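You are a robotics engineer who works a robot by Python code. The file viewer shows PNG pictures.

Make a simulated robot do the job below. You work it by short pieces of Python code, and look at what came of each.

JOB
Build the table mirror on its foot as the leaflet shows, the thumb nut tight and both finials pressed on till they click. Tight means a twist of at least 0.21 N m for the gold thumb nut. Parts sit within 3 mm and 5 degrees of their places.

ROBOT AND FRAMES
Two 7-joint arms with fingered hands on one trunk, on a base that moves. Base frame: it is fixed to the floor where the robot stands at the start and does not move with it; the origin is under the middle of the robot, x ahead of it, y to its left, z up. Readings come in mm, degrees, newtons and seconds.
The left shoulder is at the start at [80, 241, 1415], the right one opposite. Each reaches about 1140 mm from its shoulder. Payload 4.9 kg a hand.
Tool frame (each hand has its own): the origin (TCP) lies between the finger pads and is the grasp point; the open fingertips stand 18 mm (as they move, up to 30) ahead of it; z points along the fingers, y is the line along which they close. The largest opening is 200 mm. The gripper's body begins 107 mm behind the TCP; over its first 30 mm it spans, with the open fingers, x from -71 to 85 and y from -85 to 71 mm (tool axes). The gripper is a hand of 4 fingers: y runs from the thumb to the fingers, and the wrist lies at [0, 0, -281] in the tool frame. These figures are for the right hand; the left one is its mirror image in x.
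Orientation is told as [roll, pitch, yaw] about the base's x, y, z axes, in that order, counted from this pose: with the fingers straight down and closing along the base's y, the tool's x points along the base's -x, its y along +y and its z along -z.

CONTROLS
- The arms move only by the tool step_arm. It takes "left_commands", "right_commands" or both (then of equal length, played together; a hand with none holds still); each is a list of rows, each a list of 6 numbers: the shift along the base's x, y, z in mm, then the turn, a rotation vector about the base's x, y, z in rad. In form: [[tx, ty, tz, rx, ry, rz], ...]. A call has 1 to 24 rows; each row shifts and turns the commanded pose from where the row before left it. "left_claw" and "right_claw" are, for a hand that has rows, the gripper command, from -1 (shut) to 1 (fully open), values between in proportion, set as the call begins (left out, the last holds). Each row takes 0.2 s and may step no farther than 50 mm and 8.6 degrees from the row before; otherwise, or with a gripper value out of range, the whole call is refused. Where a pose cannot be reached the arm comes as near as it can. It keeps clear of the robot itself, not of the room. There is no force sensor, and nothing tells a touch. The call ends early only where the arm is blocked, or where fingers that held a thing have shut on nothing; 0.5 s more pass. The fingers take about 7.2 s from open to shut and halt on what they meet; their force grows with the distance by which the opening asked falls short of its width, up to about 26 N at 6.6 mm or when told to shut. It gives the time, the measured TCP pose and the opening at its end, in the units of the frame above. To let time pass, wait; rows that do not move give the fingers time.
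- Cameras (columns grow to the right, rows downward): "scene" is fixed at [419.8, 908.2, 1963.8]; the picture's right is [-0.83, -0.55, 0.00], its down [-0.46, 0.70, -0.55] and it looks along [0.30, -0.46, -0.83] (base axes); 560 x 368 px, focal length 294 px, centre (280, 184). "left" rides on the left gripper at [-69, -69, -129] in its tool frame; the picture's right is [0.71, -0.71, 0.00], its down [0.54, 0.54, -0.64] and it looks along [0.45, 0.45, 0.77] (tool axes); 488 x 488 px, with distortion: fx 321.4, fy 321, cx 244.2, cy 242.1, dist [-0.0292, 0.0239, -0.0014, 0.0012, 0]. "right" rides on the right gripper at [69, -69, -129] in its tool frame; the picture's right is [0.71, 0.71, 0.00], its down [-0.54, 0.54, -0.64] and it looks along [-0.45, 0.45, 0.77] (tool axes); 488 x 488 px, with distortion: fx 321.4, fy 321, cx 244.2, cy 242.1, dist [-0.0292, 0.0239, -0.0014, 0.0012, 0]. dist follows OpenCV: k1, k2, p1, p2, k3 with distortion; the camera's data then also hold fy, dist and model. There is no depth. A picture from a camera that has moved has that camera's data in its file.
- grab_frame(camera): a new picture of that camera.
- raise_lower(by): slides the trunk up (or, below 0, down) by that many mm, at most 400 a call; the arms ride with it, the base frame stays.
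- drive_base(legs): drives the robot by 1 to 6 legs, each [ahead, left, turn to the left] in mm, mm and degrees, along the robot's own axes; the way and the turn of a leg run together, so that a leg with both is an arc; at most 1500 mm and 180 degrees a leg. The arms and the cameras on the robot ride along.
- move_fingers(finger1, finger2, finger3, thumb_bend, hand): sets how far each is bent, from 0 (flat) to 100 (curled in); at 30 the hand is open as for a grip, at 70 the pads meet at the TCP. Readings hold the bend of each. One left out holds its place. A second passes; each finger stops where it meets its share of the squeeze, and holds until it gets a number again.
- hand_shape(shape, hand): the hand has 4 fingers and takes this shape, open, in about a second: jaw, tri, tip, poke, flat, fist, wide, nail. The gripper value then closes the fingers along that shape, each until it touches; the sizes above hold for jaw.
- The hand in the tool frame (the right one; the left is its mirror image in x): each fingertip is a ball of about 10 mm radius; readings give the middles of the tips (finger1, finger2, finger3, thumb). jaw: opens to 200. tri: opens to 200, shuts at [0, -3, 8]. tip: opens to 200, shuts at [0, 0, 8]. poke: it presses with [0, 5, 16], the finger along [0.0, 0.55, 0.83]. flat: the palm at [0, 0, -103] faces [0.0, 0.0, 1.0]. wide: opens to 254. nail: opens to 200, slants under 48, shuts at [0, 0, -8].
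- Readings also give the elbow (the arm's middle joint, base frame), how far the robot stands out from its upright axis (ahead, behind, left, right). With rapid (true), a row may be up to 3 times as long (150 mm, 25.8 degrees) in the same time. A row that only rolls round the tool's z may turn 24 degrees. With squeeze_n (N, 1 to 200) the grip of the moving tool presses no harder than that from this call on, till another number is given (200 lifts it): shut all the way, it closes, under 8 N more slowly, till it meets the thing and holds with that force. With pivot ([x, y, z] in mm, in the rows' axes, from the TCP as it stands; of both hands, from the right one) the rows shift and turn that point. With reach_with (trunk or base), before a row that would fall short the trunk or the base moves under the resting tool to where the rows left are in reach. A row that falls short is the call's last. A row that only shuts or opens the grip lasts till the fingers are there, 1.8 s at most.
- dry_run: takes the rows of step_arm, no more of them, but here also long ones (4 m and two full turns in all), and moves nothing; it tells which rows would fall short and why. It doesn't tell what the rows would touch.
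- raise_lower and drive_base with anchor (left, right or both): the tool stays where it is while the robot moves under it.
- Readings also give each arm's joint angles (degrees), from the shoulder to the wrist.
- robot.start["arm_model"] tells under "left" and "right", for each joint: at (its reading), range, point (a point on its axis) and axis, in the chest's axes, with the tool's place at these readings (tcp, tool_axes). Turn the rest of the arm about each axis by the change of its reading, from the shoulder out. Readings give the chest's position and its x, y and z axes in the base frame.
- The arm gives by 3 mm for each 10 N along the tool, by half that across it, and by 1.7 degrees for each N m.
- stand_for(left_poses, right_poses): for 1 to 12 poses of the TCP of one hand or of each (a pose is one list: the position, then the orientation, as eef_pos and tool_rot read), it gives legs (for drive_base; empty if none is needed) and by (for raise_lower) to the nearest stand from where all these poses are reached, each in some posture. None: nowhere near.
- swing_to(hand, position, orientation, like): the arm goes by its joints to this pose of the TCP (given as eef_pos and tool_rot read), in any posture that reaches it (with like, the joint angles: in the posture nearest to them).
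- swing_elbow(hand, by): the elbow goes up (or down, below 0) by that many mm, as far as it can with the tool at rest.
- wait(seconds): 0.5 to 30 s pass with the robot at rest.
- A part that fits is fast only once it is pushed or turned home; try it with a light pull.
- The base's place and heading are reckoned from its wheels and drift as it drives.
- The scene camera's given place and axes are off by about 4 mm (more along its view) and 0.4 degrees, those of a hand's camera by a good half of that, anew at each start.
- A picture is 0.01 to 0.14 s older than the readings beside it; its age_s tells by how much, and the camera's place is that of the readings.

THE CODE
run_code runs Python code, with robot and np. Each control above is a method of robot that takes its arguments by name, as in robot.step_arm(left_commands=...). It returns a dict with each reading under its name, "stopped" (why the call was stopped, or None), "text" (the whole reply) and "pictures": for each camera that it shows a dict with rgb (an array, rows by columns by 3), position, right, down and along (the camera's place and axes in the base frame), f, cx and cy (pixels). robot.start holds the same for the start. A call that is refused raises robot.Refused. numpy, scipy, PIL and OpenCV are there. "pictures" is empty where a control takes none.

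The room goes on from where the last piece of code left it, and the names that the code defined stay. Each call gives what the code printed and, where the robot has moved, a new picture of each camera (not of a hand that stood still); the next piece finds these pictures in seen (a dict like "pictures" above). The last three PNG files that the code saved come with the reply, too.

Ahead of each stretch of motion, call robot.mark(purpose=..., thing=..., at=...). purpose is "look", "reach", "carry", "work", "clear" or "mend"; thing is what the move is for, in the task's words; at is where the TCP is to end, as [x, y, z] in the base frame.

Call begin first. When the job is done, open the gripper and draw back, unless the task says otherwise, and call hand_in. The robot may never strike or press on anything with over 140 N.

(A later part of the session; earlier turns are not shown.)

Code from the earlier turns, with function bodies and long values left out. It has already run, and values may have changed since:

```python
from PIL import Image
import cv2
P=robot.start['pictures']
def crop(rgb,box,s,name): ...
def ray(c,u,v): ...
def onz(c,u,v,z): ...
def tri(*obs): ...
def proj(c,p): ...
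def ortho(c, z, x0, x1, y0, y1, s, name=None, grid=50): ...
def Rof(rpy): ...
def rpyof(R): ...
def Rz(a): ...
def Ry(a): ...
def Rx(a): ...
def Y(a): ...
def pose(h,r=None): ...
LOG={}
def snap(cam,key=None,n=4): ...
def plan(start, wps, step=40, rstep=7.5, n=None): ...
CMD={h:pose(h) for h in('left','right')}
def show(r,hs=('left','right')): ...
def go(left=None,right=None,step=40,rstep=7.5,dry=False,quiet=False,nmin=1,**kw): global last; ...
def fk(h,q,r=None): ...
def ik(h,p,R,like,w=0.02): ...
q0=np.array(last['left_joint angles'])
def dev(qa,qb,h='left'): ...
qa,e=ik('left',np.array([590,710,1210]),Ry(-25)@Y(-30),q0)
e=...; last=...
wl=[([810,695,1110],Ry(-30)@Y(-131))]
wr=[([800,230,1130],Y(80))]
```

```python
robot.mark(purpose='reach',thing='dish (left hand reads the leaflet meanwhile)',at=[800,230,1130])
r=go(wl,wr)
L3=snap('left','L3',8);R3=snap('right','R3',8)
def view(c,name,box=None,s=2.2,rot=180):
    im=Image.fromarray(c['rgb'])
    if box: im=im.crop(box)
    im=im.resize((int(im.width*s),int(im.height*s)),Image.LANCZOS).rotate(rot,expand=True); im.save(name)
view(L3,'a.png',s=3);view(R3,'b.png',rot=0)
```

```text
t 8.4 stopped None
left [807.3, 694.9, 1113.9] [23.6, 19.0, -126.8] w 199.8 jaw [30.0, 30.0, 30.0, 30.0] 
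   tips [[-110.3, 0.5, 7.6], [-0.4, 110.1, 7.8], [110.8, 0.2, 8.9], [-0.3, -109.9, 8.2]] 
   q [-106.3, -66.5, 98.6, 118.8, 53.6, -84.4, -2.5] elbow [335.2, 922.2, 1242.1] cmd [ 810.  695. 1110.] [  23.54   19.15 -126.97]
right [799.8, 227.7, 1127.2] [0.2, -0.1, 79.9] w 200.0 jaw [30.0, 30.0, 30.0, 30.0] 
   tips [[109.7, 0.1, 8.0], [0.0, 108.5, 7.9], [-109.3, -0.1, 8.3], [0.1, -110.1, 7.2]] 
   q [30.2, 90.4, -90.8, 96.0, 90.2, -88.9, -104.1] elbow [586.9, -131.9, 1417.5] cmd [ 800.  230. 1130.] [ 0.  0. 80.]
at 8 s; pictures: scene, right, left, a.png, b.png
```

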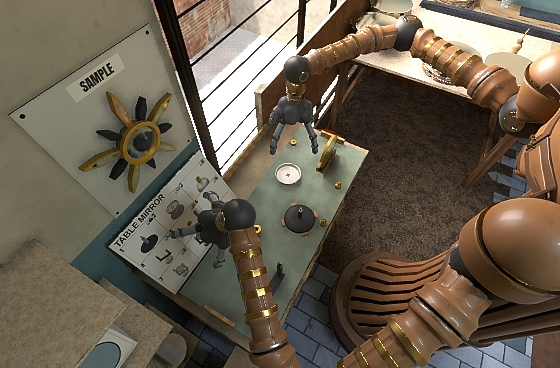

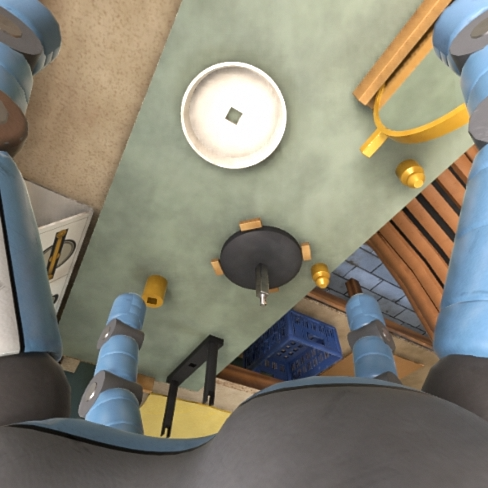

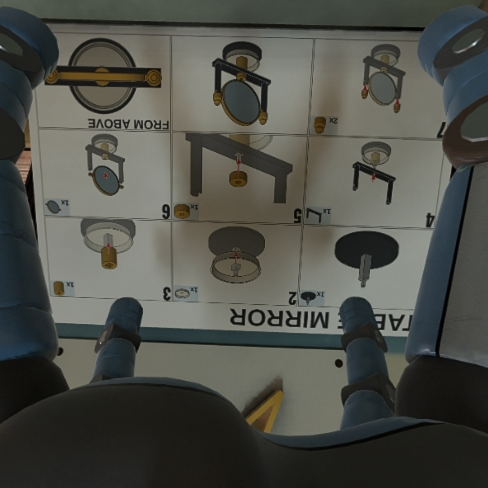

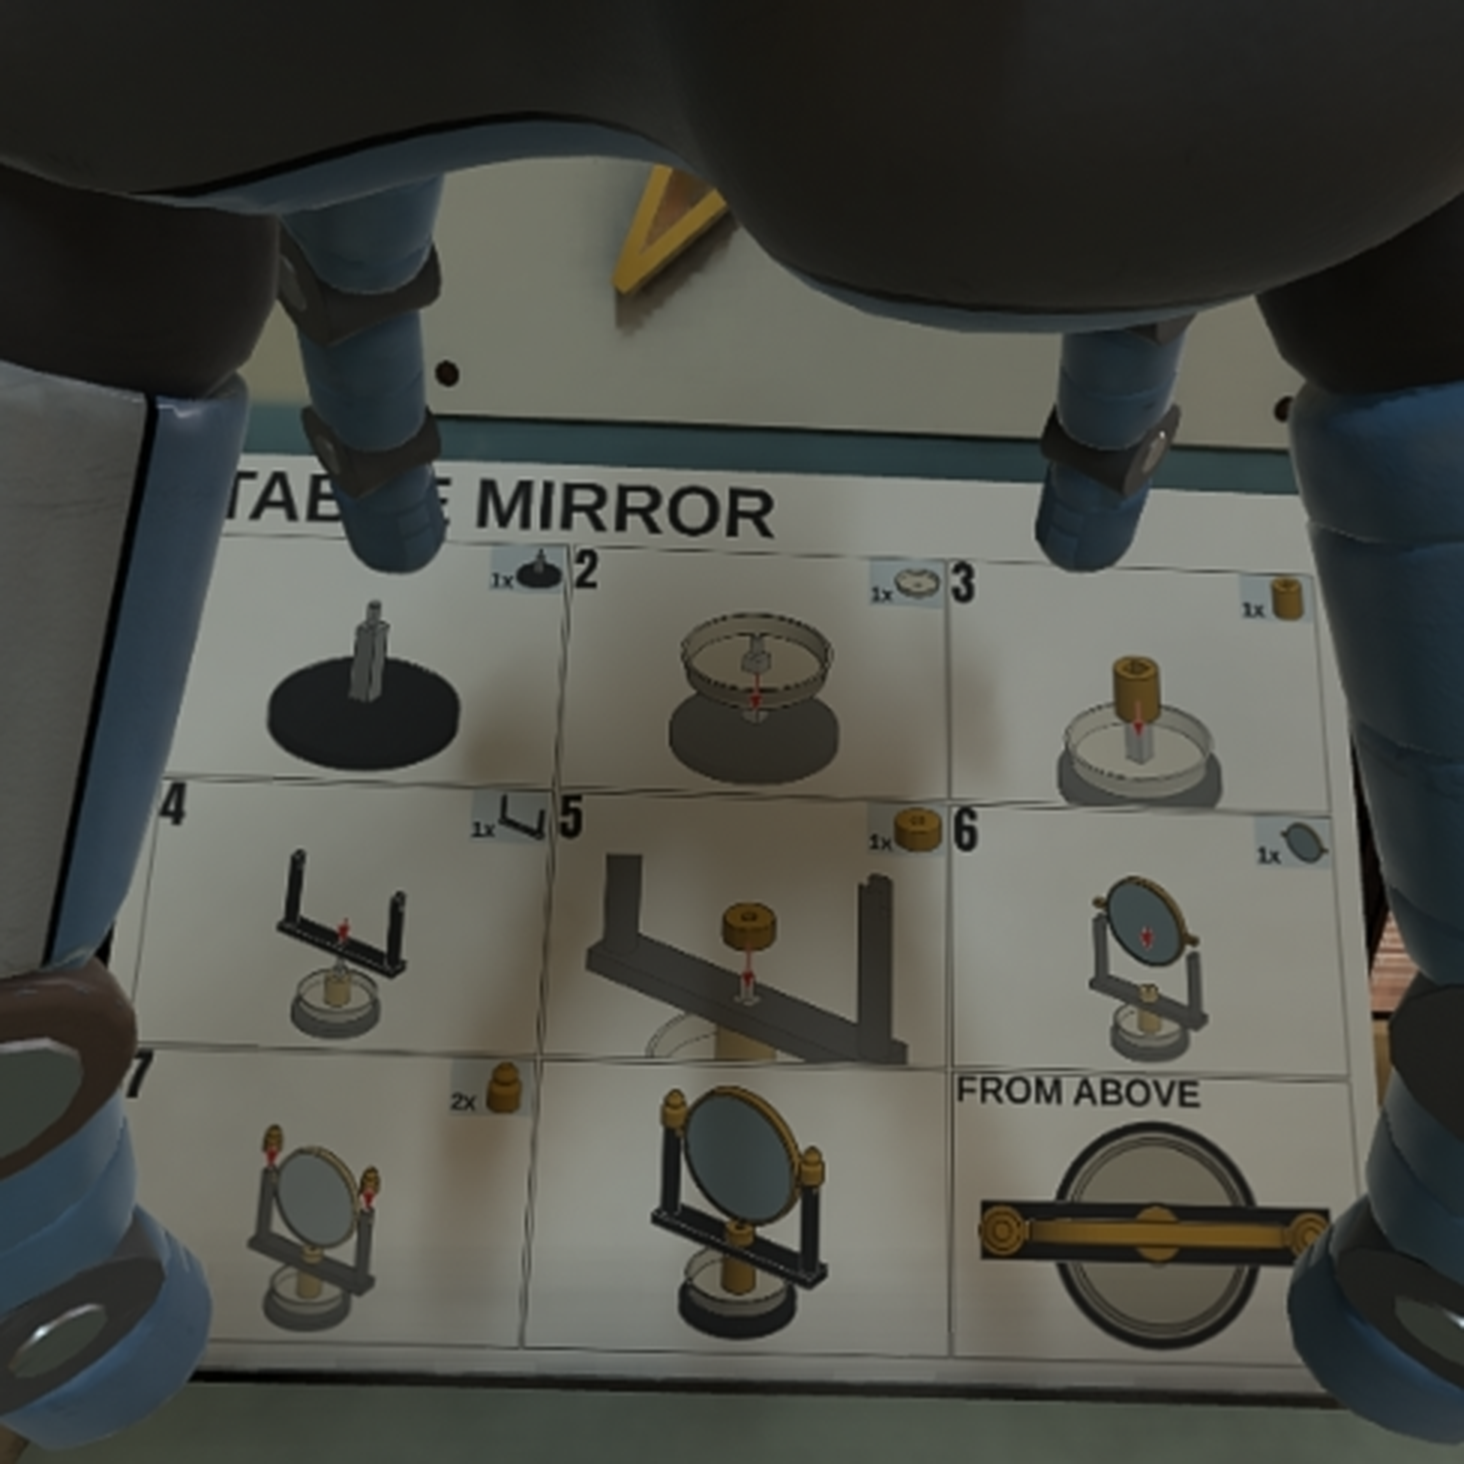

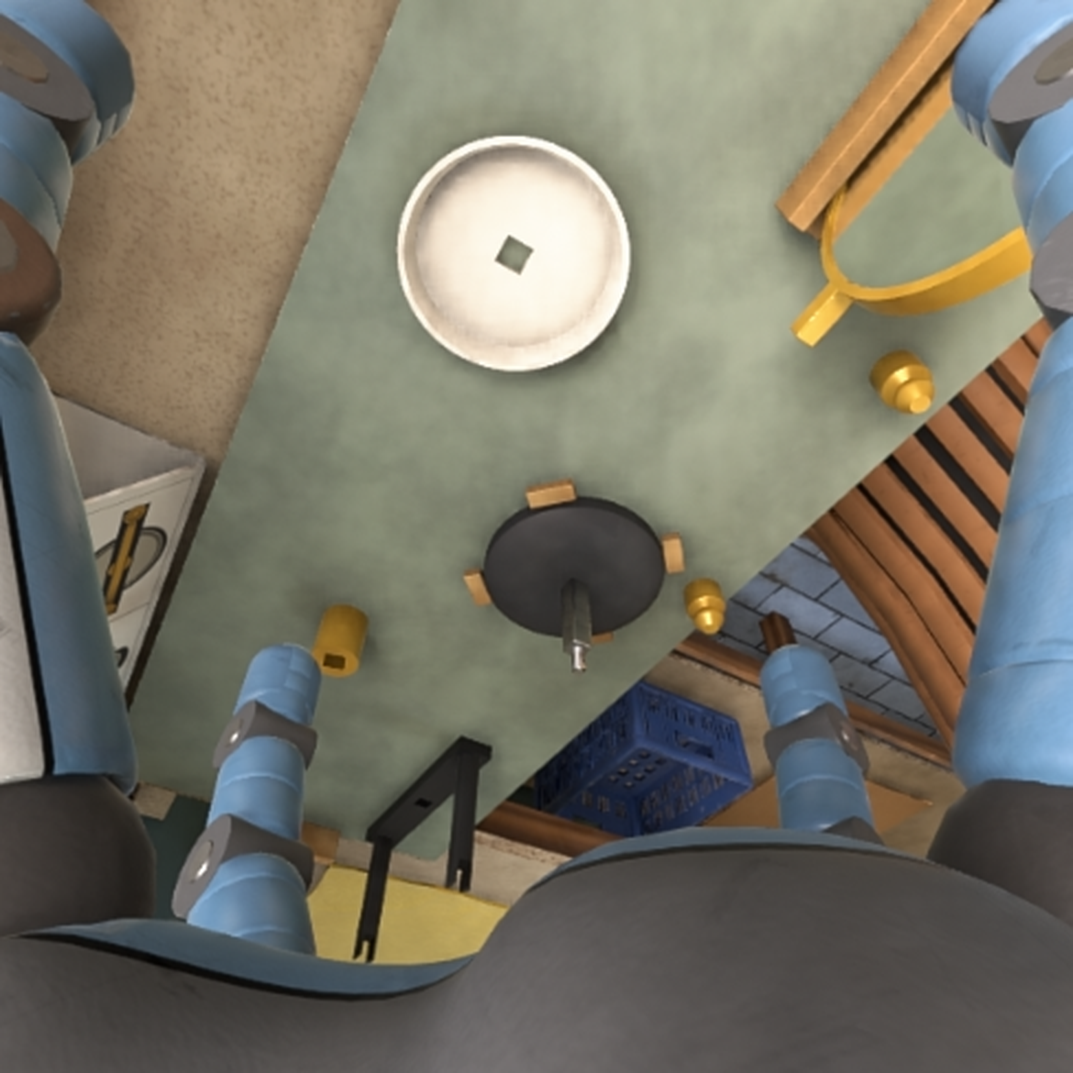

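```python
def zoom(c,box,s=None,name='a.png',gain=1.0,gamma=1.0,pts=None,lines=None,tick=10):
    x0,y0,x1,y1=box; s=s or int(1000/max(x1-x0,y1-y0))
    a=(np.clip(c['rgb']/255.*gain,0,1)**gamma*255).astype(np.uint8)
    im=np.array(Image.fromarray(a).crop(box).resize(((x1-x0)*s,(y1-y0)*s),Image.BICUBIC))
    T=lambda uv:(int(round(((uv[0]-x0+OFF)*s-.5)*16)),int(round(((uv[1]-y0+OFF)*s-.5)*16)))
    for u in range(int(np.ceil(x0/tick)*tick),x1,tick):
        X=int((u-x0+OFF)*s);cv2.line(im,(X,0),(X,8),(255,0,0),1);cv2.putText(im,str(u),(X-12,20),0,0.4,(255,0,0),1)
    for v in range(int(np.ceil(y0/tick)*tick),y1,tick):
        X=int((v-y0+OFF)*s);cv2.line(im,(0,X),(8,X),(255,0,0),1);cv2.putText(im,str(v),(10,X+4),0,0.4,(255,0,0),1)
    for L in (lines or []):
        uv=proj(c,L)
        for a_,b_ in zip(uv,uv[1:]): cv2.line(im,T(a_),T(b_),(0,255,255),1,cv2.LINE_AA,4)
    if pts is not None:
        for uv in proj(c,pts): cv2.circle(im,T(uv),48,(255,0,255),1,cv2.LINE_AA,4)
    if name: Image.fromarray(im).save(name)
    return im
OFF=0.5
def circ(x,y,z,r,n=48):
    t=np.linspace(0,2*np.pi,n+1);return np.stack([x+r*np.cos(t),y+r*np.sin(t),np.full(n+1,z)],1)
def rect(x,y,z,a,b,ang):
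    return np.array([[x,y,z]])+np.array([[a,b,0],[-a,b,0],[-a,-b,0],[a,-b,0],[a,b,0]])/2@Rz(ang).T
print(last['text'])
for k in('R1','R3','L1','L2','L3'):
    c=LOG[k];h='left' if k[0]=='L' else 'right';p,R=pose(h,c['state']);print(k,R.T@(c['position']-p),(R.T@np.stack([c['right'],c['down'],c['along']],1)).T.ravel().round(4).tolist())
zoom(R3,(200,205,340,315),8,'a.png',gamma=0.6)
zoom(R3,(175,55,295,175),8,'b.png')
zoom(LOG['R1'],(280,55,480,255),5,'c.png')
```

```text
t: 8.4
left_eef_pos: [807.3, 694.9, 1113.9]
left_tool_rot: [23.6, 19.0, -126.8]
left_width: 199.8
left_shape: jaw
left_bend: [30.0, 30.0, 30.0, 30.0]
left_fingertips: [[-110.3, 0.5, 7.6], [-0.4, 110.1, 7.8], [110.8, 0.2, 8.9], [-0.3, -109.9, 8.2]]
left_joint angles: [-106.3, -66.5, 98.6, 118.8, 53.6, -84.4, -2.5]
left_elbow: [335.2, 922.2, 1242.1]
right_eef_pos: [799.8, 227.7, 1127.2]
right_tool_rot: [0.2, -0.1, 79.9]
right_width: 200.0
right_shape: jaw
right_bend: [30.0, 30.0, 30.0, 30.0]
right_fingertips: [[109.7, 0.1, 8.0], [0.0, 108.5, 7.9], [-109.3, -0.1, 8.3], [0.1, -110.1, 7.2]]
right_joint angles: [30.2, 90.4, -90.8, 96.0, 90.2, -88.9, -104.1]
right_elbow: [586.9, -131.9, 1417.5]
left joints allow a turn about the tool's z of: [0.0, 0.0]
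right joints allow a turn about the tool's z of: [290.0, -60.0]
trunk travel left (down, up): [-433.0, 407.0]
robot x, y, heading: [100.2, 297.9, -0.0]
stands out: [821.0, 300.0, 719.0, 503.0]
chest position: [105.8, 298.0, 1413.9]
chest axes: [[1.0, 0.0005, -0.0045], [-0.0005, 1.0, -0.001], [0.0045, 0.001, 1.0]]
R1 [  69.83  -68.23 -129.96] [0.7073, 0.7069, -0.001, -0.5421, 0.5416, -0.6425, -0.4535, 0.455, 0.7663]
R3 [  68.4   -67.64 -129.76] [0.7067, 0.7075, 0.0019, -0.5421, 0.5432, -0.6411, -0.4546, 0.452, 0.7674]
L1 [ -69.85  -69.85 -129.9 ] [0.7075, -0.7067, -0.0015, 0.5402, 0.5423, -0.6435, 0.4556, 0.4545, 0.7654]
L2 [ -69.58  -69.15 -129.34] [0.7063, -0.708, 0.0023, 0.5437, 0.5403, -0.6423, 0.4535, 0.4549, 0.7664]
L3 [ -68.27  -69.75 -128.38] [0.7066, -0.7077, 0.0024, 0.5429, 0.54, -0.6433, 0.4538, 0.4558, 0.7657]
at 8 s; pictures: a.png, b.png, c.png
```

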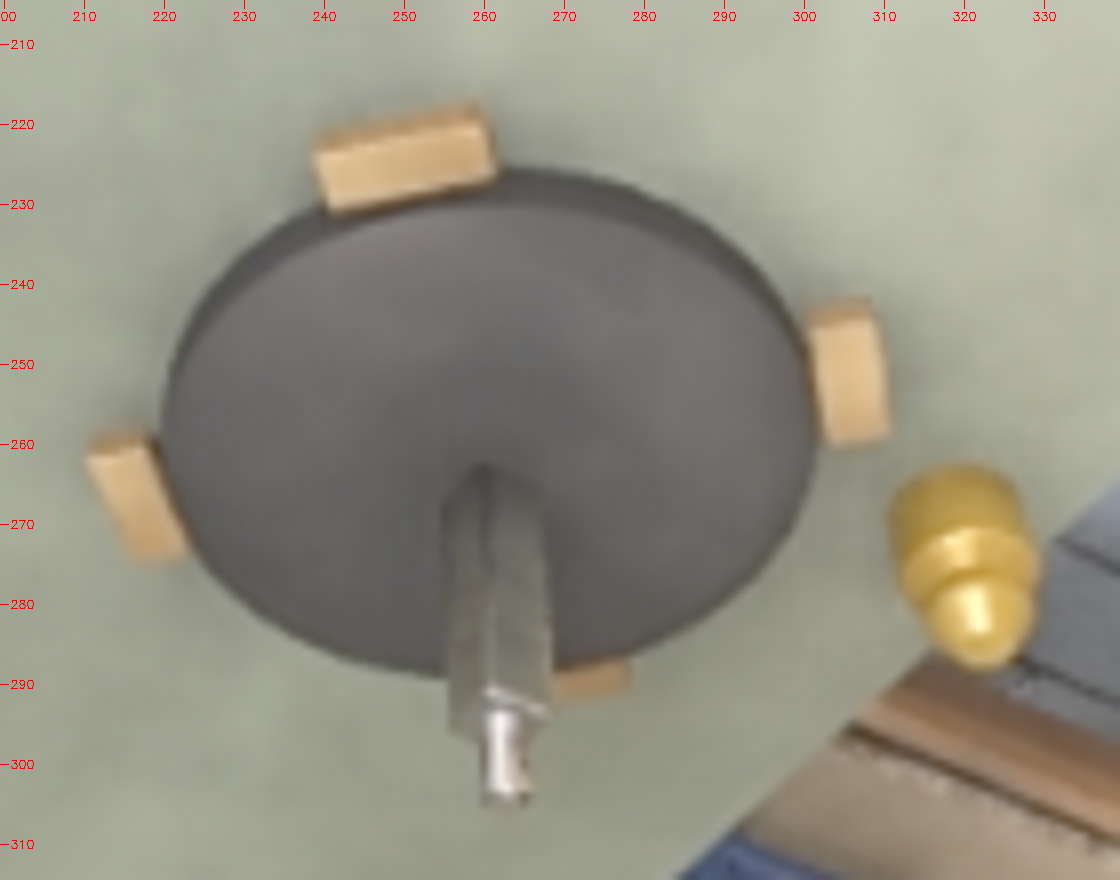

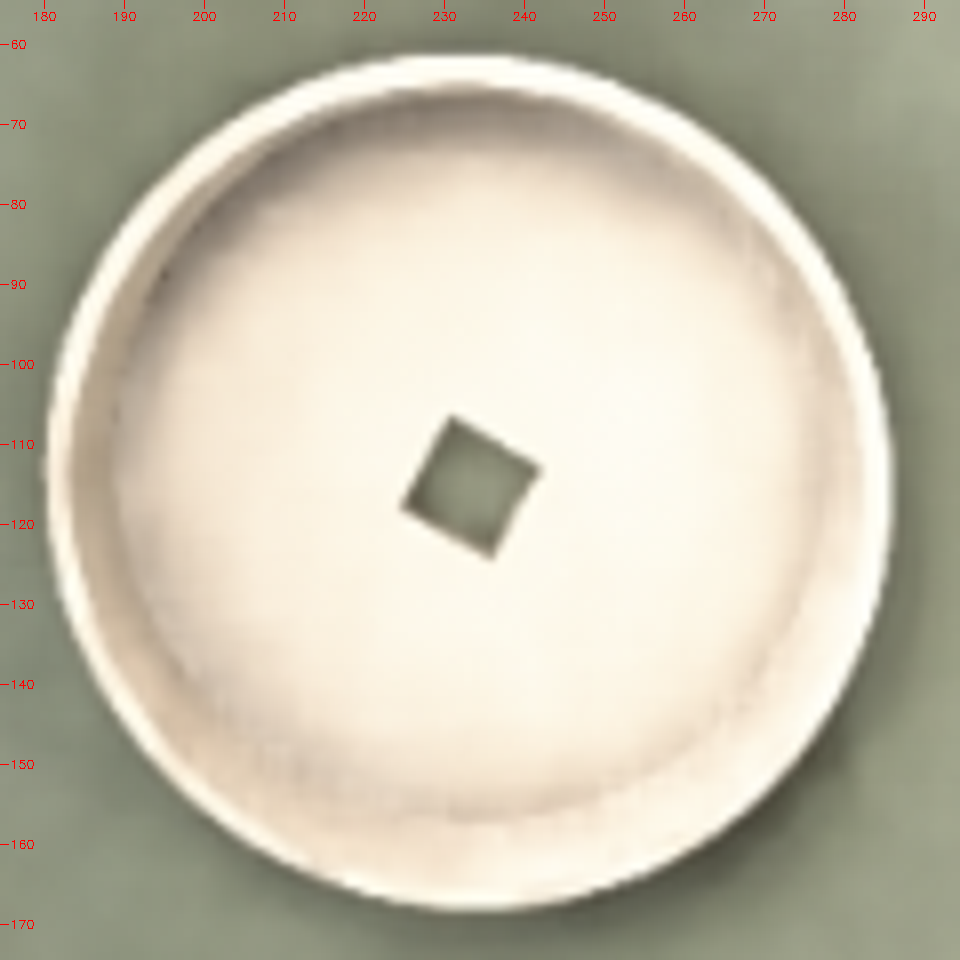

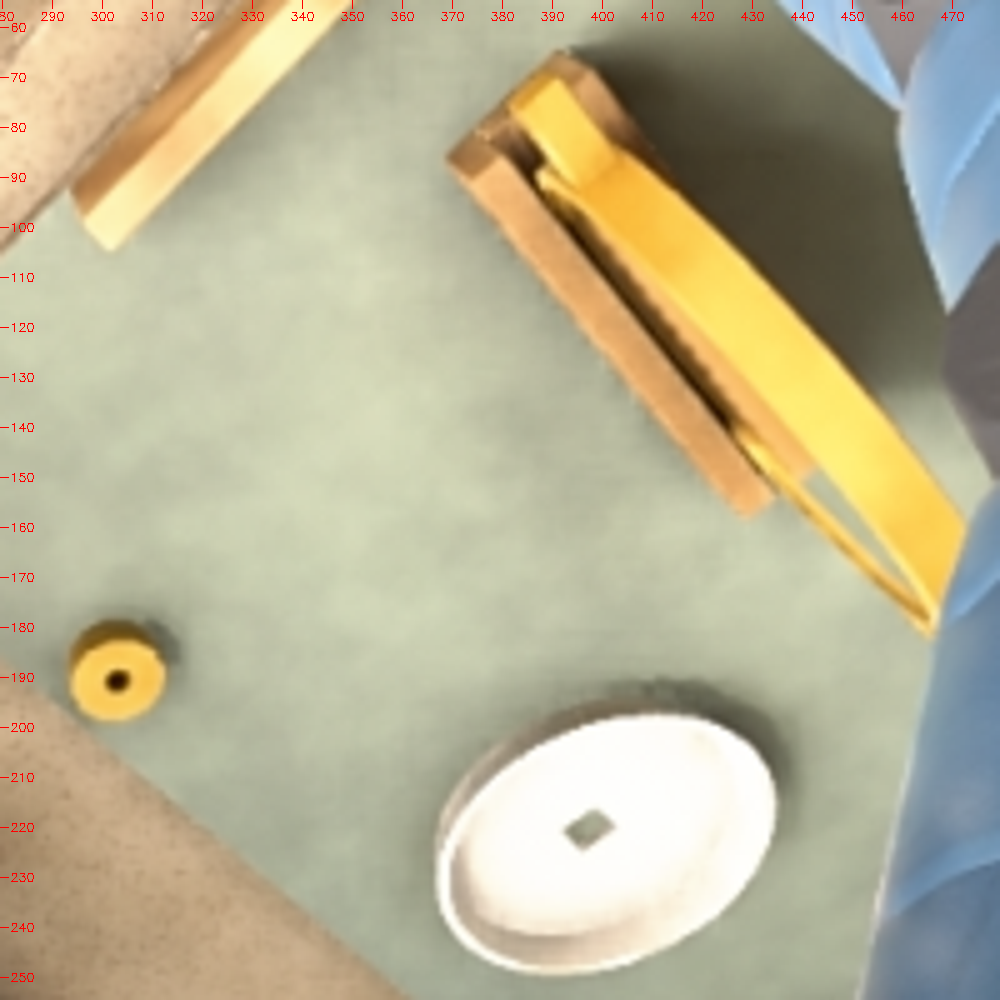

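```python
LOG['R0']=dict(P['right'],state=robot.start);LOG['L0']=dict(P['left'],state=robot.start)
R1=LOG['R1'];RR0=LOG['R0']
for k in('R0','R1','L0','L1'): print(k,LOG[k]['position'],np.round(LOG[k]['right'],4).tolist(),np.round(LOG[k]['along'],4).tolist())
print(tri((RR0,421.2,317.6),(R1,397.2,220.4),(R3,233.4,115.2)), tri((R1,397.2,220.4),(R3,233.4,115.2)))
z=897
cs=np.array([onz(R3,*uv,z) for uv in[(230.8,106.3),(242.3,113.0),(236.1,124.3),(224.5,117.9)]]);print(cs,cs.mean(0))
for i in range(4): d=cs[(i+1)%4]-cs[i];print(np.linalg.norm(d),np.degrees(np.arctan2(d[1],d[0]))%90)
zoom(R3,(130,265,240,445),6,'a.png',gamma=0.6)
zoom(LOG['L2'],(275,35,405,250),5,'b.png',gain=2,gamma=0.8)
zoom(R3,(340,0,488,200),5,'c.png')
```

```text
R0 [ 645.3 -470.6 1359. ] [-0.7068, 0.7074, 0.0011] [0.4537, 0.4544, -0.7667]
R1 [ 745.8 -172.2 1361. ] [-0.7073, 0.7069, 0.001] [0.4522, 0.4537, -0.7679]
L0 [ 447.6  379.9 1256.6] [-0.7078, -0.7064, 0.0017] [-0.4562, 0.4552, -0.7647]
L1 [ 547.9  677.6 1254.9] [-0.7063, -0.7079, 0.004] [-0.4577, 0.4524, -0.7654]
(array([791.32, 255.15, 900.49]), [3.9, 1.8, 5.7]) (array([793.16, 254.35, 900.41]), [3.8, 3.8])
[[803.71 247.41 897.  ]
 [789.45 246.16 897.  ]
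 [788.08 260.34 897.  ]
 [802.59 261.77 897.  ]] [795.95 253.92 897.  ]
14.317450303386435 5.01585131824379
14.242212668996883 5.523509490527232
14.580610572423549 5.643612281882774
14.402045887177012 4.474409834052111
at 8 s; pictures: a.png, b.png, c.png
```

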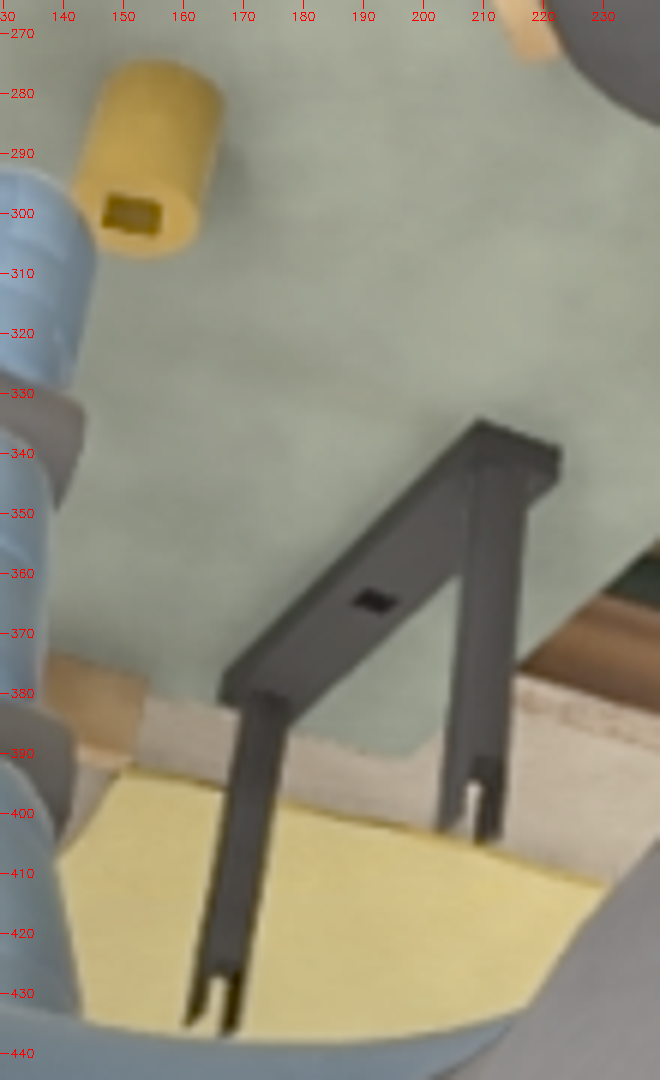

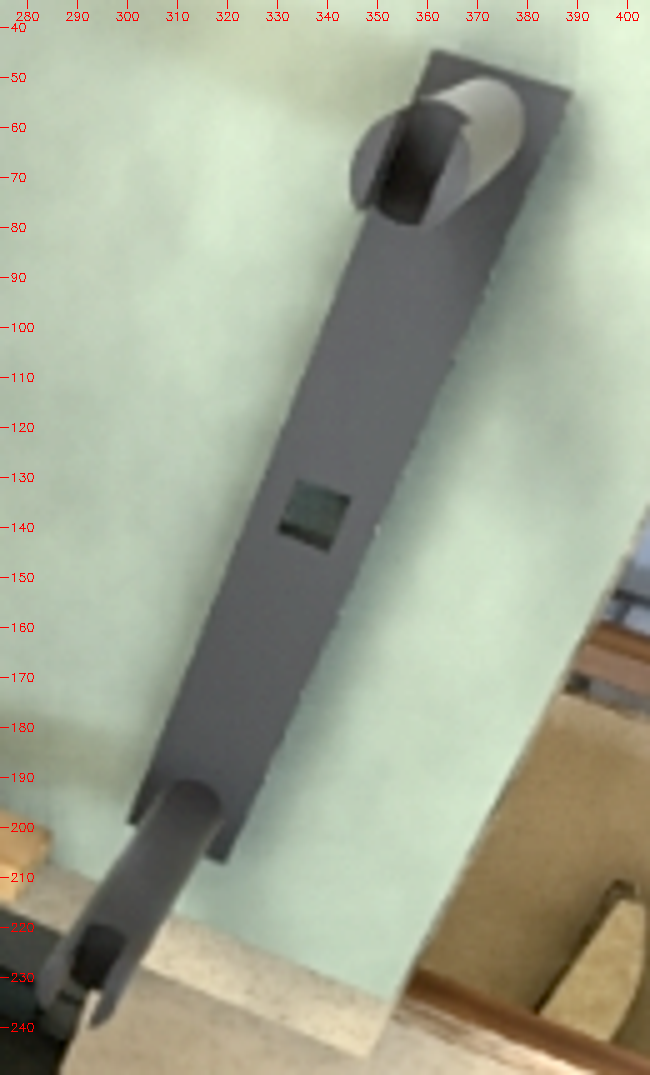

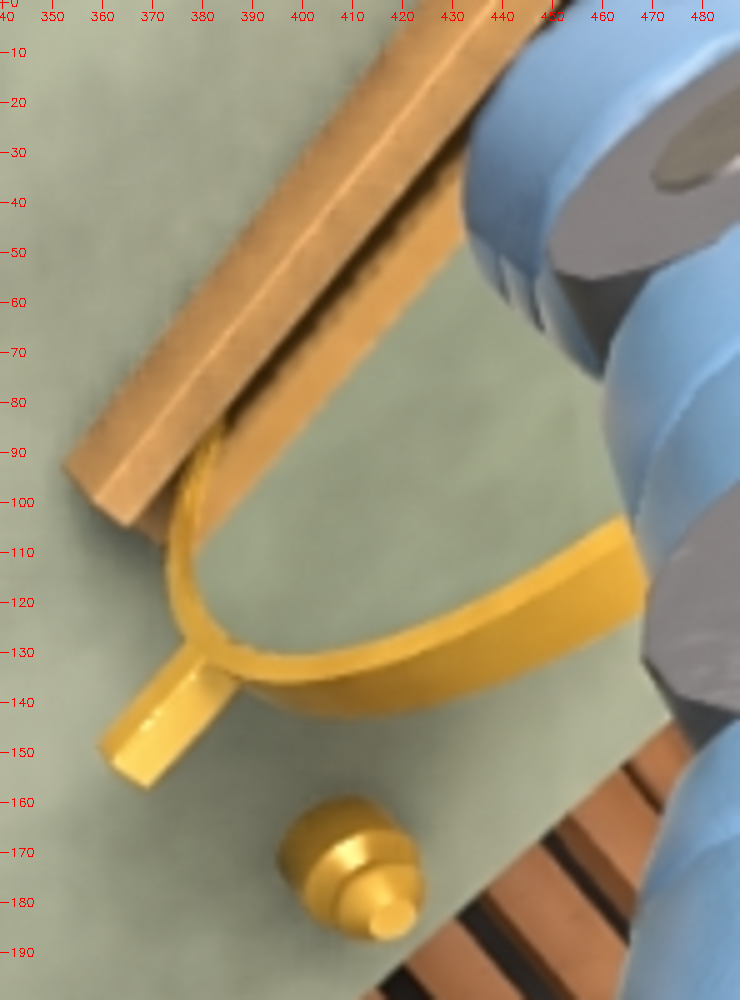

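```python
def tilt(az,a): return Rz(az)@Ry(-a)@Rz(-az)   # fingers lean toward azimuth az
wl=[([345,740,1090],tilt(-49,20)@Y(-184))]
wr=[([795,254,990],Y(80))]
go(wl,wr,dry=True)
qr=np.array(last['right_joint angles'])
for p,a in [([585,735,920],140),([585,735,920],-40),([750,555,940],80),([640,410,930],80),([640,410,1150],80),([555,375,930],80),([585,185,930],80),([878,80,925],80),([695,95,1200],95)]:
    print(p,a,*ik('right',np.array(p),Y(a),qr))
print(ik('left',np.array(wl[0][0]),wl[0][1],np.array(last['left_joint angles'])))
L2=LOG['L2']
print(tri((L2,337.3,137.5),(R3,191.8,364.6)),tri((L2,356.3,67.5),(R3,207.5,403.5)),tri((L2,289,235.5),(R3,164.5,436)))
```

```text
12 left hand would fall short: row 9, 10, 11, 12 (row 9: joint 4 at its end (1 is at the shoulder); short by 11.0 mm and 1.0 degrees; the last pose is in reach with the trunk moved by 100.0 mm; with reach_with the robot looks for a place from which the rows are in reach)
left fingertips at the last pose, as now bent (base frame): [[238.0, 741.0, 1058.0], [334.0, 631.0, 1112.0], [451.0, 733.0, 1111.0], [355.0, 843.0, 1058.0]]
right fingertips at the last pose, as now bent (base frame): [[774.0, 146.0, 981.0], [686.0, 272.0, 981.0], [812.0, 361.0, 981.0], [902.0, 234.0, 981.0]]
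[585, 735, 920] 140 [ -35.08   76.32  -96.36   48.79   83.62  -76.24 -144.57] 0.021929318057844288
[585, 735, 920] -40 [-34.93  73.95 -90.9   48.75  78.31 -78.78  34.99] 0.014656302981440147
[750, 555, 940] 80 [-10.73  77.28 -96.55  61.87  81.63 -78.28 -95.77] 0.007849738645356968
[640, 410, 930] 80 [  12.57   74.4  -102.09  100.59   72.19  -81.38  -78.94] 0.004601781613913431
[640, 410, 1150] 80 [ 13.18  92.18 -89.56 106.92  92.15 -89.75 -76.23] 0.0036432172072994587
[555, 375, 930] 80 [  17.87   71.82 -105.01  115.22   67.06  -84.83  -69.16] 0.006889398096638568
[585, 185, 930] 80 [  44.08   76.54 -111.96  125.26   66.02  -80.59  -84.18] 0.007222703354197421
[878, 80, 925] 80 [  35.49   78.15 -101.92   76.35   80.98  -75.74 -126.75] 0.00408560843289418
[695, 95, 1200] 95 [  51.3    93.57  -83.42  117.23   96.16  -94.12 -118.62] 0.0030141373089175184
(array([-39.68, -64.98,  87.3 , 147.  ,  90.06, -95.1 , -86.44]), np.float64(19.931674204691937))
(array([582.89, 738.22, 903.97]), [2.0, 2.0]) (array([ 586.95,  645.43, 1018.43]), [1.6, 1.6]) (array([ 578.54,  833.18, 1016.81]), [2.2, 2.2])
at 8 s; pictures: scene
```

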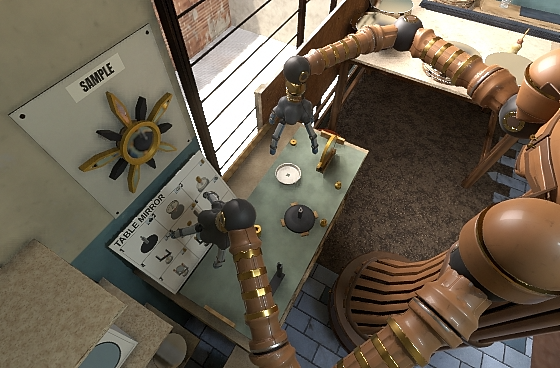

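```python
wl=[([450,775,1100],tilt(-37,22)@Y(-172)),([340,795,1070],tilt(-49,20)@Y(-184))]
n=len(plan(CMD['left'],wl))
t=robot.dry_run(left_commands=plan(CMD['left'],wl),right_commands=plan(CMD['right'],wr,n=n))['text'];print(t)
if 'every row is in reach' in t:
    robot.mark(purpose='reach',thing='dish',at=[795,254,928])
    r=go(wl,wr,right_claw=0.5)
    L4=snap('left','L4',6);R4=snap('right','R4',6)
    view(R4,'a.png',rot=0);zoom(L4,(130,130,350,330),5,'b.png',gain=1.5,gamma=.8)
```

```text
every row is in reach
left fingertips at the last pose, as now bent (base frame): [[234.0, 796.0, 1039.0], [330.0, 685.0, 1092.0], [447.0, 787.0, 1092.0], [351.0, 898.0, 1038.0]]
right fingertips at the last pose, as now bent (base frame): [[774.0, 146.0, 981.0], [686.0, 272.0, 981.0], [812.0, 360.0, 981.0], [901.0, 234.0, 981.0]]
t 12.3 stopped None
left [337.3, 792.2, 1071.6] [14.6, 14.1, 177.7] w 199.8 jaw [30.0, 30.0, 30.0, 30.0] 
   tips [[-110.3, 0.5, 7.6], [-0.4, 110.1, 7.8], [110.8, 0.2, 8.9], [-0.3, -109.9, 8.2]] 
   q [-35.7, -58.7, 88.8, 143.6, 85.8, -101.4, -93.8] elbow [-105.8, 794.6, 1180.5] cmd [ 340.  795. 1070.] [ 14.43  14.   177.78]
right [792.8, 251.5, 989.3] [0.1, 0.1, 79.9] w 149.5 jaw [40.0, 40.0, 40.0, 40.0] 
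   tips [[84.2, -0.1, 7.5], [0.1, 84.5, 8.7], [-83.8, -0.2, 8.2], [0.0, -84.8, 7.9]] 
   q [26.9, 81.2, -99.2, 92.3, 80.7, -81.3, -103.1] elbow [592.8, -103.2, 1341.5] cmd [795. 254. 990.] [ 0.  0. 80.]
at 12 s; pictures: scene, right, left, a.png, b.png
```

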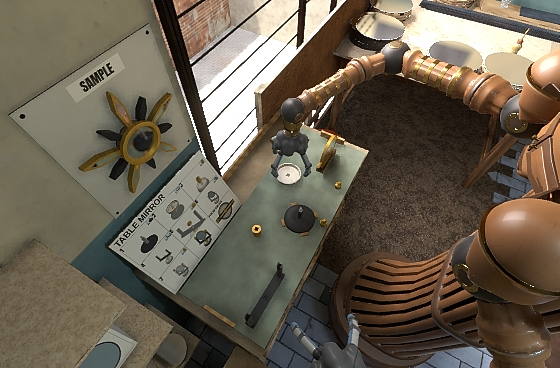

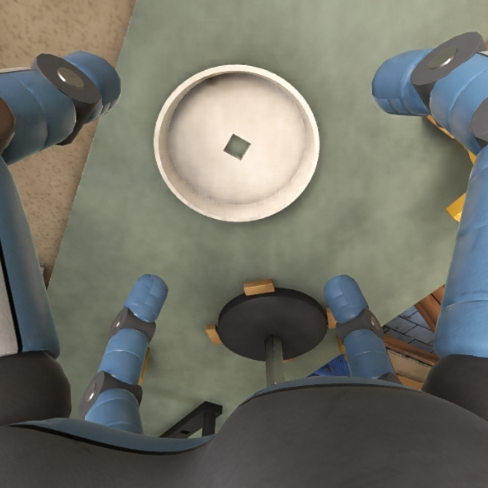

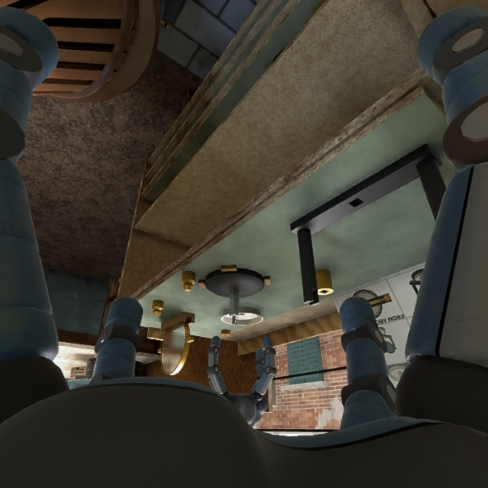

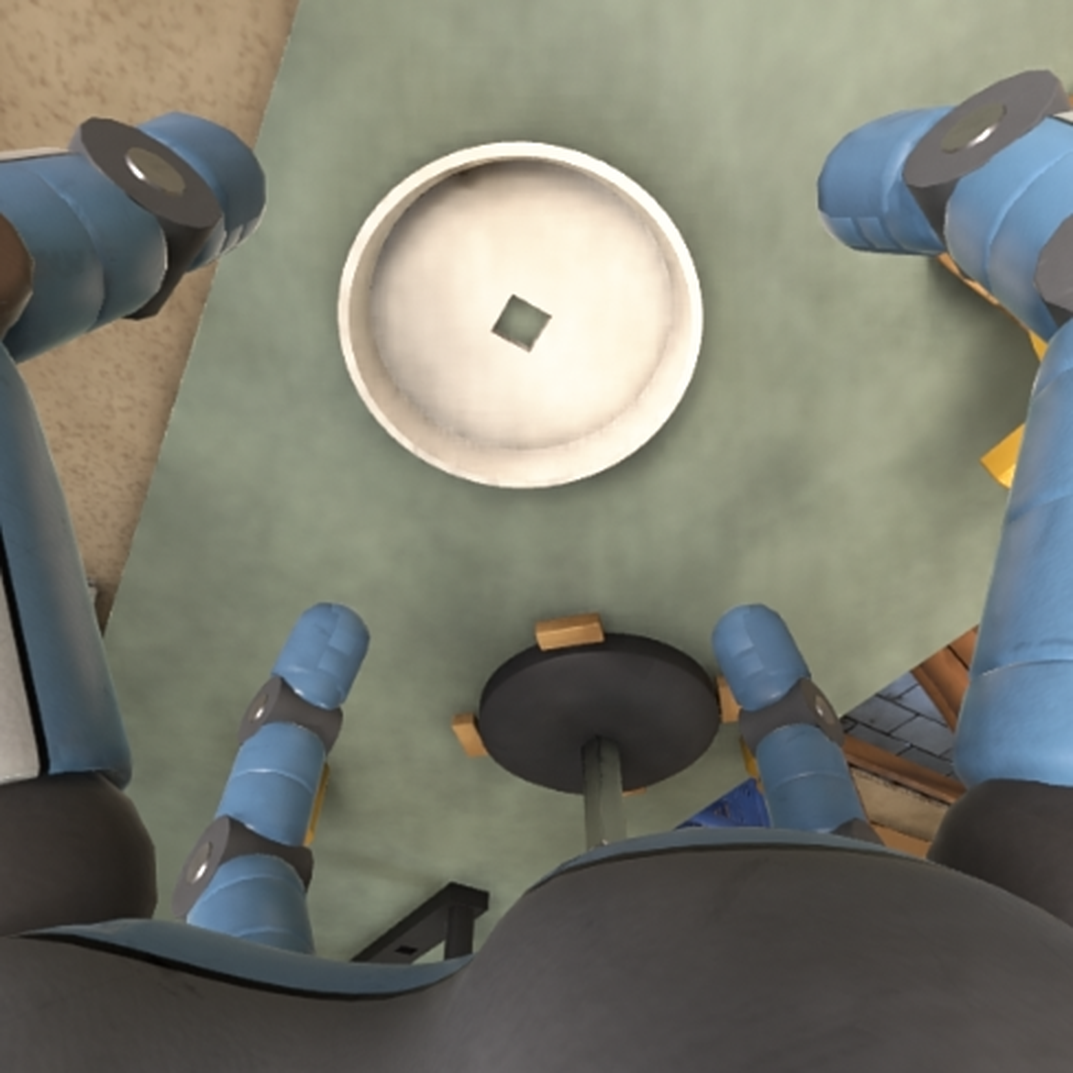

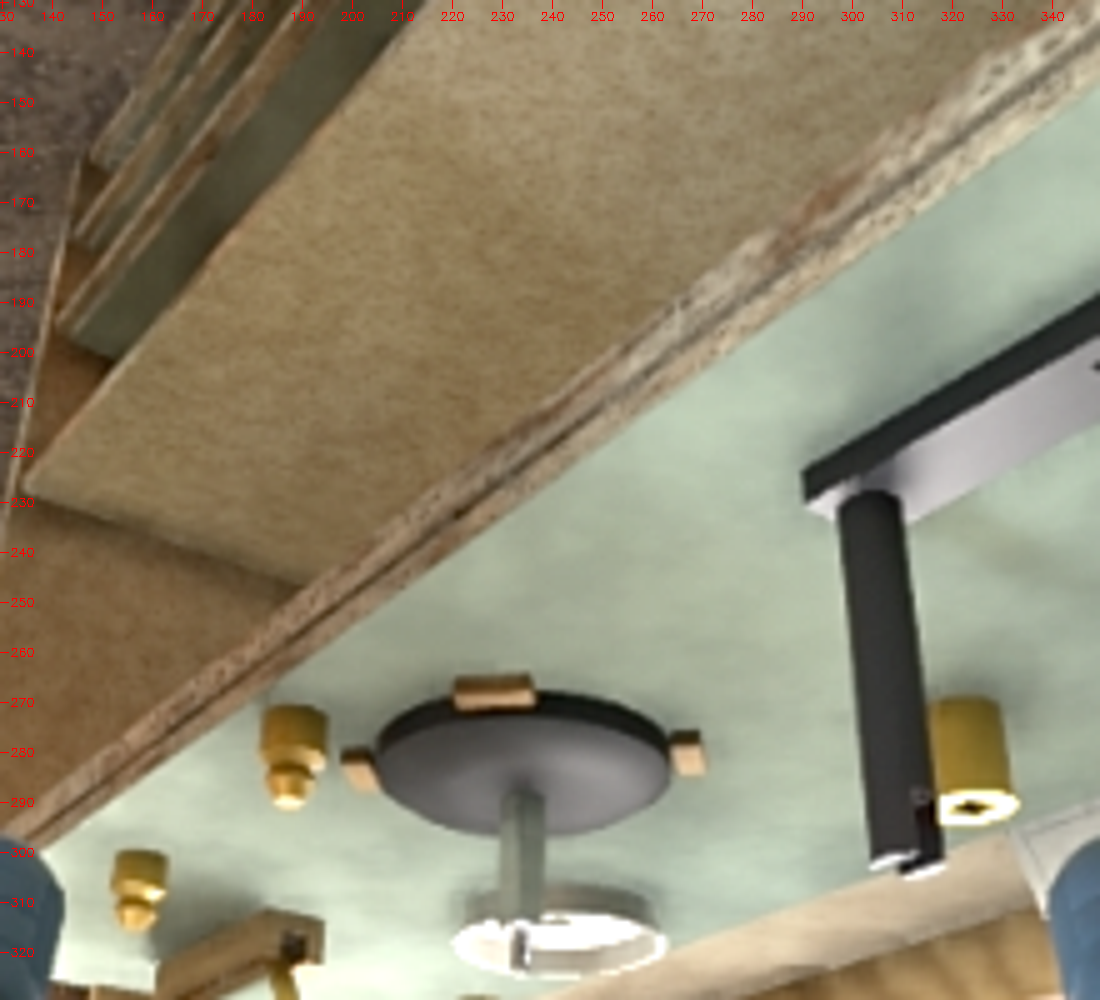

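```python
from scipy.ndimage import map_coordinates, gaussian_filter1d
def orth(M): u,_,v=np.linalg.svd(M);return u@v
def hand_of(k): return 'left' if k[0]=='L' else 'right'
def nominal(h):
    s=1 if h=='right' else -1
    a=np.radians(40); al=np.array([-s*np.sin(a)/2**.5,np.sin(a)/2**.5,np.cos(a)]); ri=np.array([1,s,0])/2**.5
    return np.array([69.*s,-69,-129.4]),np.stack([ri,np.cross(al,ri),al],1)
def fused(k):
    c=LOG[k];h=hand_of(k);t,M=nominal(h)
    Rc=orth(np.stack([c['right'],c['down'],c['along']],1))@M.T; pc=c['position']-Rc@t
    p,R=pose(h,c['state'])
    return (p+pc)/2,orth(R+Rc),pc,Rc
PAR={};SIG={};PRI={}
def par(**kw):
    for k,v in kw.items():
        v,s=v if isinstance(v,tuple) else (v,30.)
        PAR[k]=float(v);PRI[k]=float(v);SIG[k]=s
FU={}
def addpic(k,sp=0.45,sr=0.06):
    FU[k]=fused(k)[:2]
    for i in range(6): par(**{f'{k}_{i}':(0,sp if i<3 else sr)})
for h in('left','right'):
    for i in range(6): par(**{f'{h}_{i}':(0,2.0 if i<3 else 0.25)})
def v6(Q,n): return np.array([Q[f'{n}_{i}'] for i in range(6)])
NOM={h:nominal(h) for h in('left','right')}
def rv(a): return cv2.Rodrigues(np.radians(a))[0]
def tool(k,Q=None):
    Q=Q or PAR;d=v6(Q,k);p,R=FU[k];return p+d[:3],rv(d[3:])@R
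def cam(k,Q=None):
    Q=Q or PAR;h=hand_of(k);p,R=tool(k,Q);m=v6(Q,h);t,M=NOM[h];A=R@M@rv(m[3:])
    c=dict(LOG[k]);c.update(position=p+R@(t+m[:3]),right=A[:,0],down=A[:,1],along=A[:,2],tp=p,tR=R);return c
for k in('R0','R1','R3','R4','L1','L2','L3','L4'):
    addpic(k,*((4,0.2) if k=='R0' else ())); f=fused(k); print(k,f[2],rpyof(f[3]),'|',LOG[k]['state'][hand_of(k)+'_eef_pos'],LOG[k]['state'][hand_of(k)+'_tool_rot'])
OBS={}
def arc(x,y,z,r,a0,a1,n=24):
    t=np.radians(np.linspace(a0,a1,n));return np.stack([x+r*np.cos(t),y+r*np.sin(t),np.full(n,z)],1)
def azc(c,x,y): return np.degrees(np.arctan2(c['position'][1]-y,c['position'][0]-x))
def carc(c,x,y,z,r,a0,a1,n=24): a=azc(c,x,y);return arc(x,y,z,r,a+a0,a+a1,n)   # angles from the camera's side
def seg(a,b,n=10,m=0.12): t=np.linspace(m,1-m,n)[:,None];return np.array(a,float)*(1-t)+np.array(b,float)*t
def sil(c,x,y,r,z0,z1,s,n=8):
    d=np.hypot(c['position'][0]-x,c['position'][1]-y);a=np.radians(azc(c,x,y))+s*np.arccos(r/d)
    return seg([x+r*np.cos(a),y+r*np.sin(a),z0],[x+r*np.cos(a),y+r*np.sin(a),z1],n)
def extract(o,w=2.5,thr=5):
    c=cam(o['k']);uv=proj(c,o['f'](PAR,c));t=np.gradient(uv,axis=0);t/=np.linalg.norm(t,axis=1)[:,None];n=np.stack([-t[:,1],t[:,0]],1)
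    s=np.arange(-w-1,w+1.01,0.1);im=c['rgb'].astype(np.float32);pr=0
    for dt in(-.6,0,.6):
        X=(uv[:,None]+dt*t[:,None]+s[None,:,None]*n[:,None]).astype(np.float32)
        pr=pr+cv2.remap(im,X[...,0],X[...,1],cv2.INTER_CUBIC)/3
    g=np.linalg.norm(gaussian_filter1d(pr,5,axis=1,order=1)*10,axis=2)[:,10:-10];s=s[10:-10]
    i=g.argmax(1);ok=(i>0)&(i<len(s)-1)&(g.max(1)>thr)
    o.update(uv=uv+s[i][:,None]*n,n=n,ok=ok)
def edge(name,k,f,sig=0.5,thr=5): OBS[k+':'+name]=dict(k=k,f=f,sig=sig,edge=True,thr=thr)
def point(name,k,f,uv,sig=0.4): OBS[k+':'+name]=dict(k=k,f=f,sig=sig,edge=False,uv=np.atleast_2d(np.array(uv,float)))
def ores(o,Q,c):
    d=proj(c,o['f'](Q,c))-o['uv']
    return (d*o['n']).sum(1)[o['ok']] if o['edge'] else d.ravel()
class Spy(dict):
    def __getitem__(s,k): s.used.add(k);return dict.__getitem__(s,k)
STD={}
def solve(ws=(2.5,1.5),only=None,verbose=True,re=None):
    names=[n for n in OBS if only is None or only(n)];O=[OBS[n] for n in names]
    for o in O:
        sp=Spy(PAR);sp.used=set();o['f'](sp,cam(o['k'],sp));o['dep']=sp.used
    keys=sorted(set().union(*[o['dep'] for o in O]));sg=np.array([SIG[k] for k in keys])
    for w in ws:
        for n,o in zip(names,O):
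            if o['edge'] and (re is None or re(n) or 'n' not in o): extract(o,w,o['thr'])
        for it in range(4):
            C={k:cam(k) for k in set(o['k'] for o in O)}
            r0=[ores(o,PAR,C[o['k']])/o['sig'] for o in O];ix=np.cumsum([0]+[len(a) for a in r0]);r=np.concatenate(r0);J=np.zeros((len(r),len(keys)))
            for j,key in enumerate(keys):
                Q=dict(PAR);Q[key]+=1e-3;pre=key.rsplit('_',1)[0]
                C2={k:(cam(k,Q) if pre in(k,hand_of(k)) else C[k]) for k in C}
                for i,o in enumerate(O):
                    if key in o['dep']: J[ix[i]:ix[i+1],j]=(ores(o,Q,C2[o['k']])/o['sig']-r0[i])/1e-3
            W=1/(1+(r/(1.5 if it>0 else 5))**2)
            W=np.concatenate([W[ix[i]:ix[i+1]] if o['edge'] else np.sqrt(W[ix[i]:ix[i+1]]) for i,o in enumerate(O)])
            H=J.T@(J*W[:,None])+np.diag(1/sg**2);g=J.T@(W*r)+np.array([PAR[k]-PRI[k] for k in keys])/sg**2
            for k,d in zip(keys,np.linalg.solve(H,-g)): PAR[k]+=d
    STD.update(zip(keys,np.sqrt(np.diag(np.linalg.inv(H)))))
    if verbose:
        out=[]
        for n,o in zip(names,O):
            if callable(verbose) and not verbose(n): continue
            e=ores(o,PAR,cam(o['k']));out.append(f"{n}[{len(e)}] {e.mean() if len(e) else 0:+.2f}/{np.sqrt((e**2).mean()) if len(e) else 0:.2f}")
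        print('; '.join(out))
def pp(*pre): print(', '.join(f'{k}={PAR[k]:.2f}±{STD.get(k,0):.2f}' for k in PAR if k.startswith(pre)))
def over(k,box,name,s=None,**kw):
    c=cam(k);return zoom(c,box,s,name,lines=[o['f'](PAR,c) for o in OBS.values() if o['k']==k and o['edge']]+kw.pop('lines',[]),pts=np.vstack([np.atleast_2d(o['f'](PAR,c)) for o in OBS.values() if o['k']==k and not o['edge']]+[[0,0,0]]),**kw)
zoom(R4,(145,55,330,230),6,'a.png')
zoom(R4,(155,270,345,445),6,'b.png',gamma=.6)
zoom(L4,(280,130,450,320),6,'c.png',gain=1.5,gamma=.7)
```

```text
R0 [ 714.15 -401.62 1229.51] [ 0.01  0.08 -0.02] | [714.8, -402.1, 1229.3] [0.0, 0.0, -0.1]
R1 [ 814.42 -103.35 1231.32] [-0.07  0.16  0.02] | [815.4, -104.2, 1230.8] [-0.1, 0.1, 0.0]
R3 [ 798.98  228.47 1127.35] [ 0.03 -0.09 79.87] | [799.8, 227.7, 1127.2] [0.2, -0.1, 79.9]
R4 [791.6  252.66 989.19] [ 0.07  0.08 80.03] | [792.8, 251.5, 989.3] [0.1, 0.1, 79.9]
L1 [ 478.37  746.25 1125.6 ] [-0.12  0.2   0.06] | [477.7, 747.1, 1125.0] [-0.1, 0.1, 0.1]
L2 [ 589.31  705.66 1214.25] [ 13.15 -21.33 -32.36] | [588.7, 706.1, 1214.1] [13.1, -21.2, -32.4]
L3 [ 807.78  695.71 1113.05] [  23.72   18.91 -126.79] | [807.3, 694.9, 1113.9] [23.6, 19.0, -126.8]
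L4 [ 337.41  792.48 1071.71] [ 14.69  14.   177.69] | [337.3, 792.2, 1071.6] [14.6, 14.1, 177.7]
at 12 s; pictures: a.png, b.png, c.png
```

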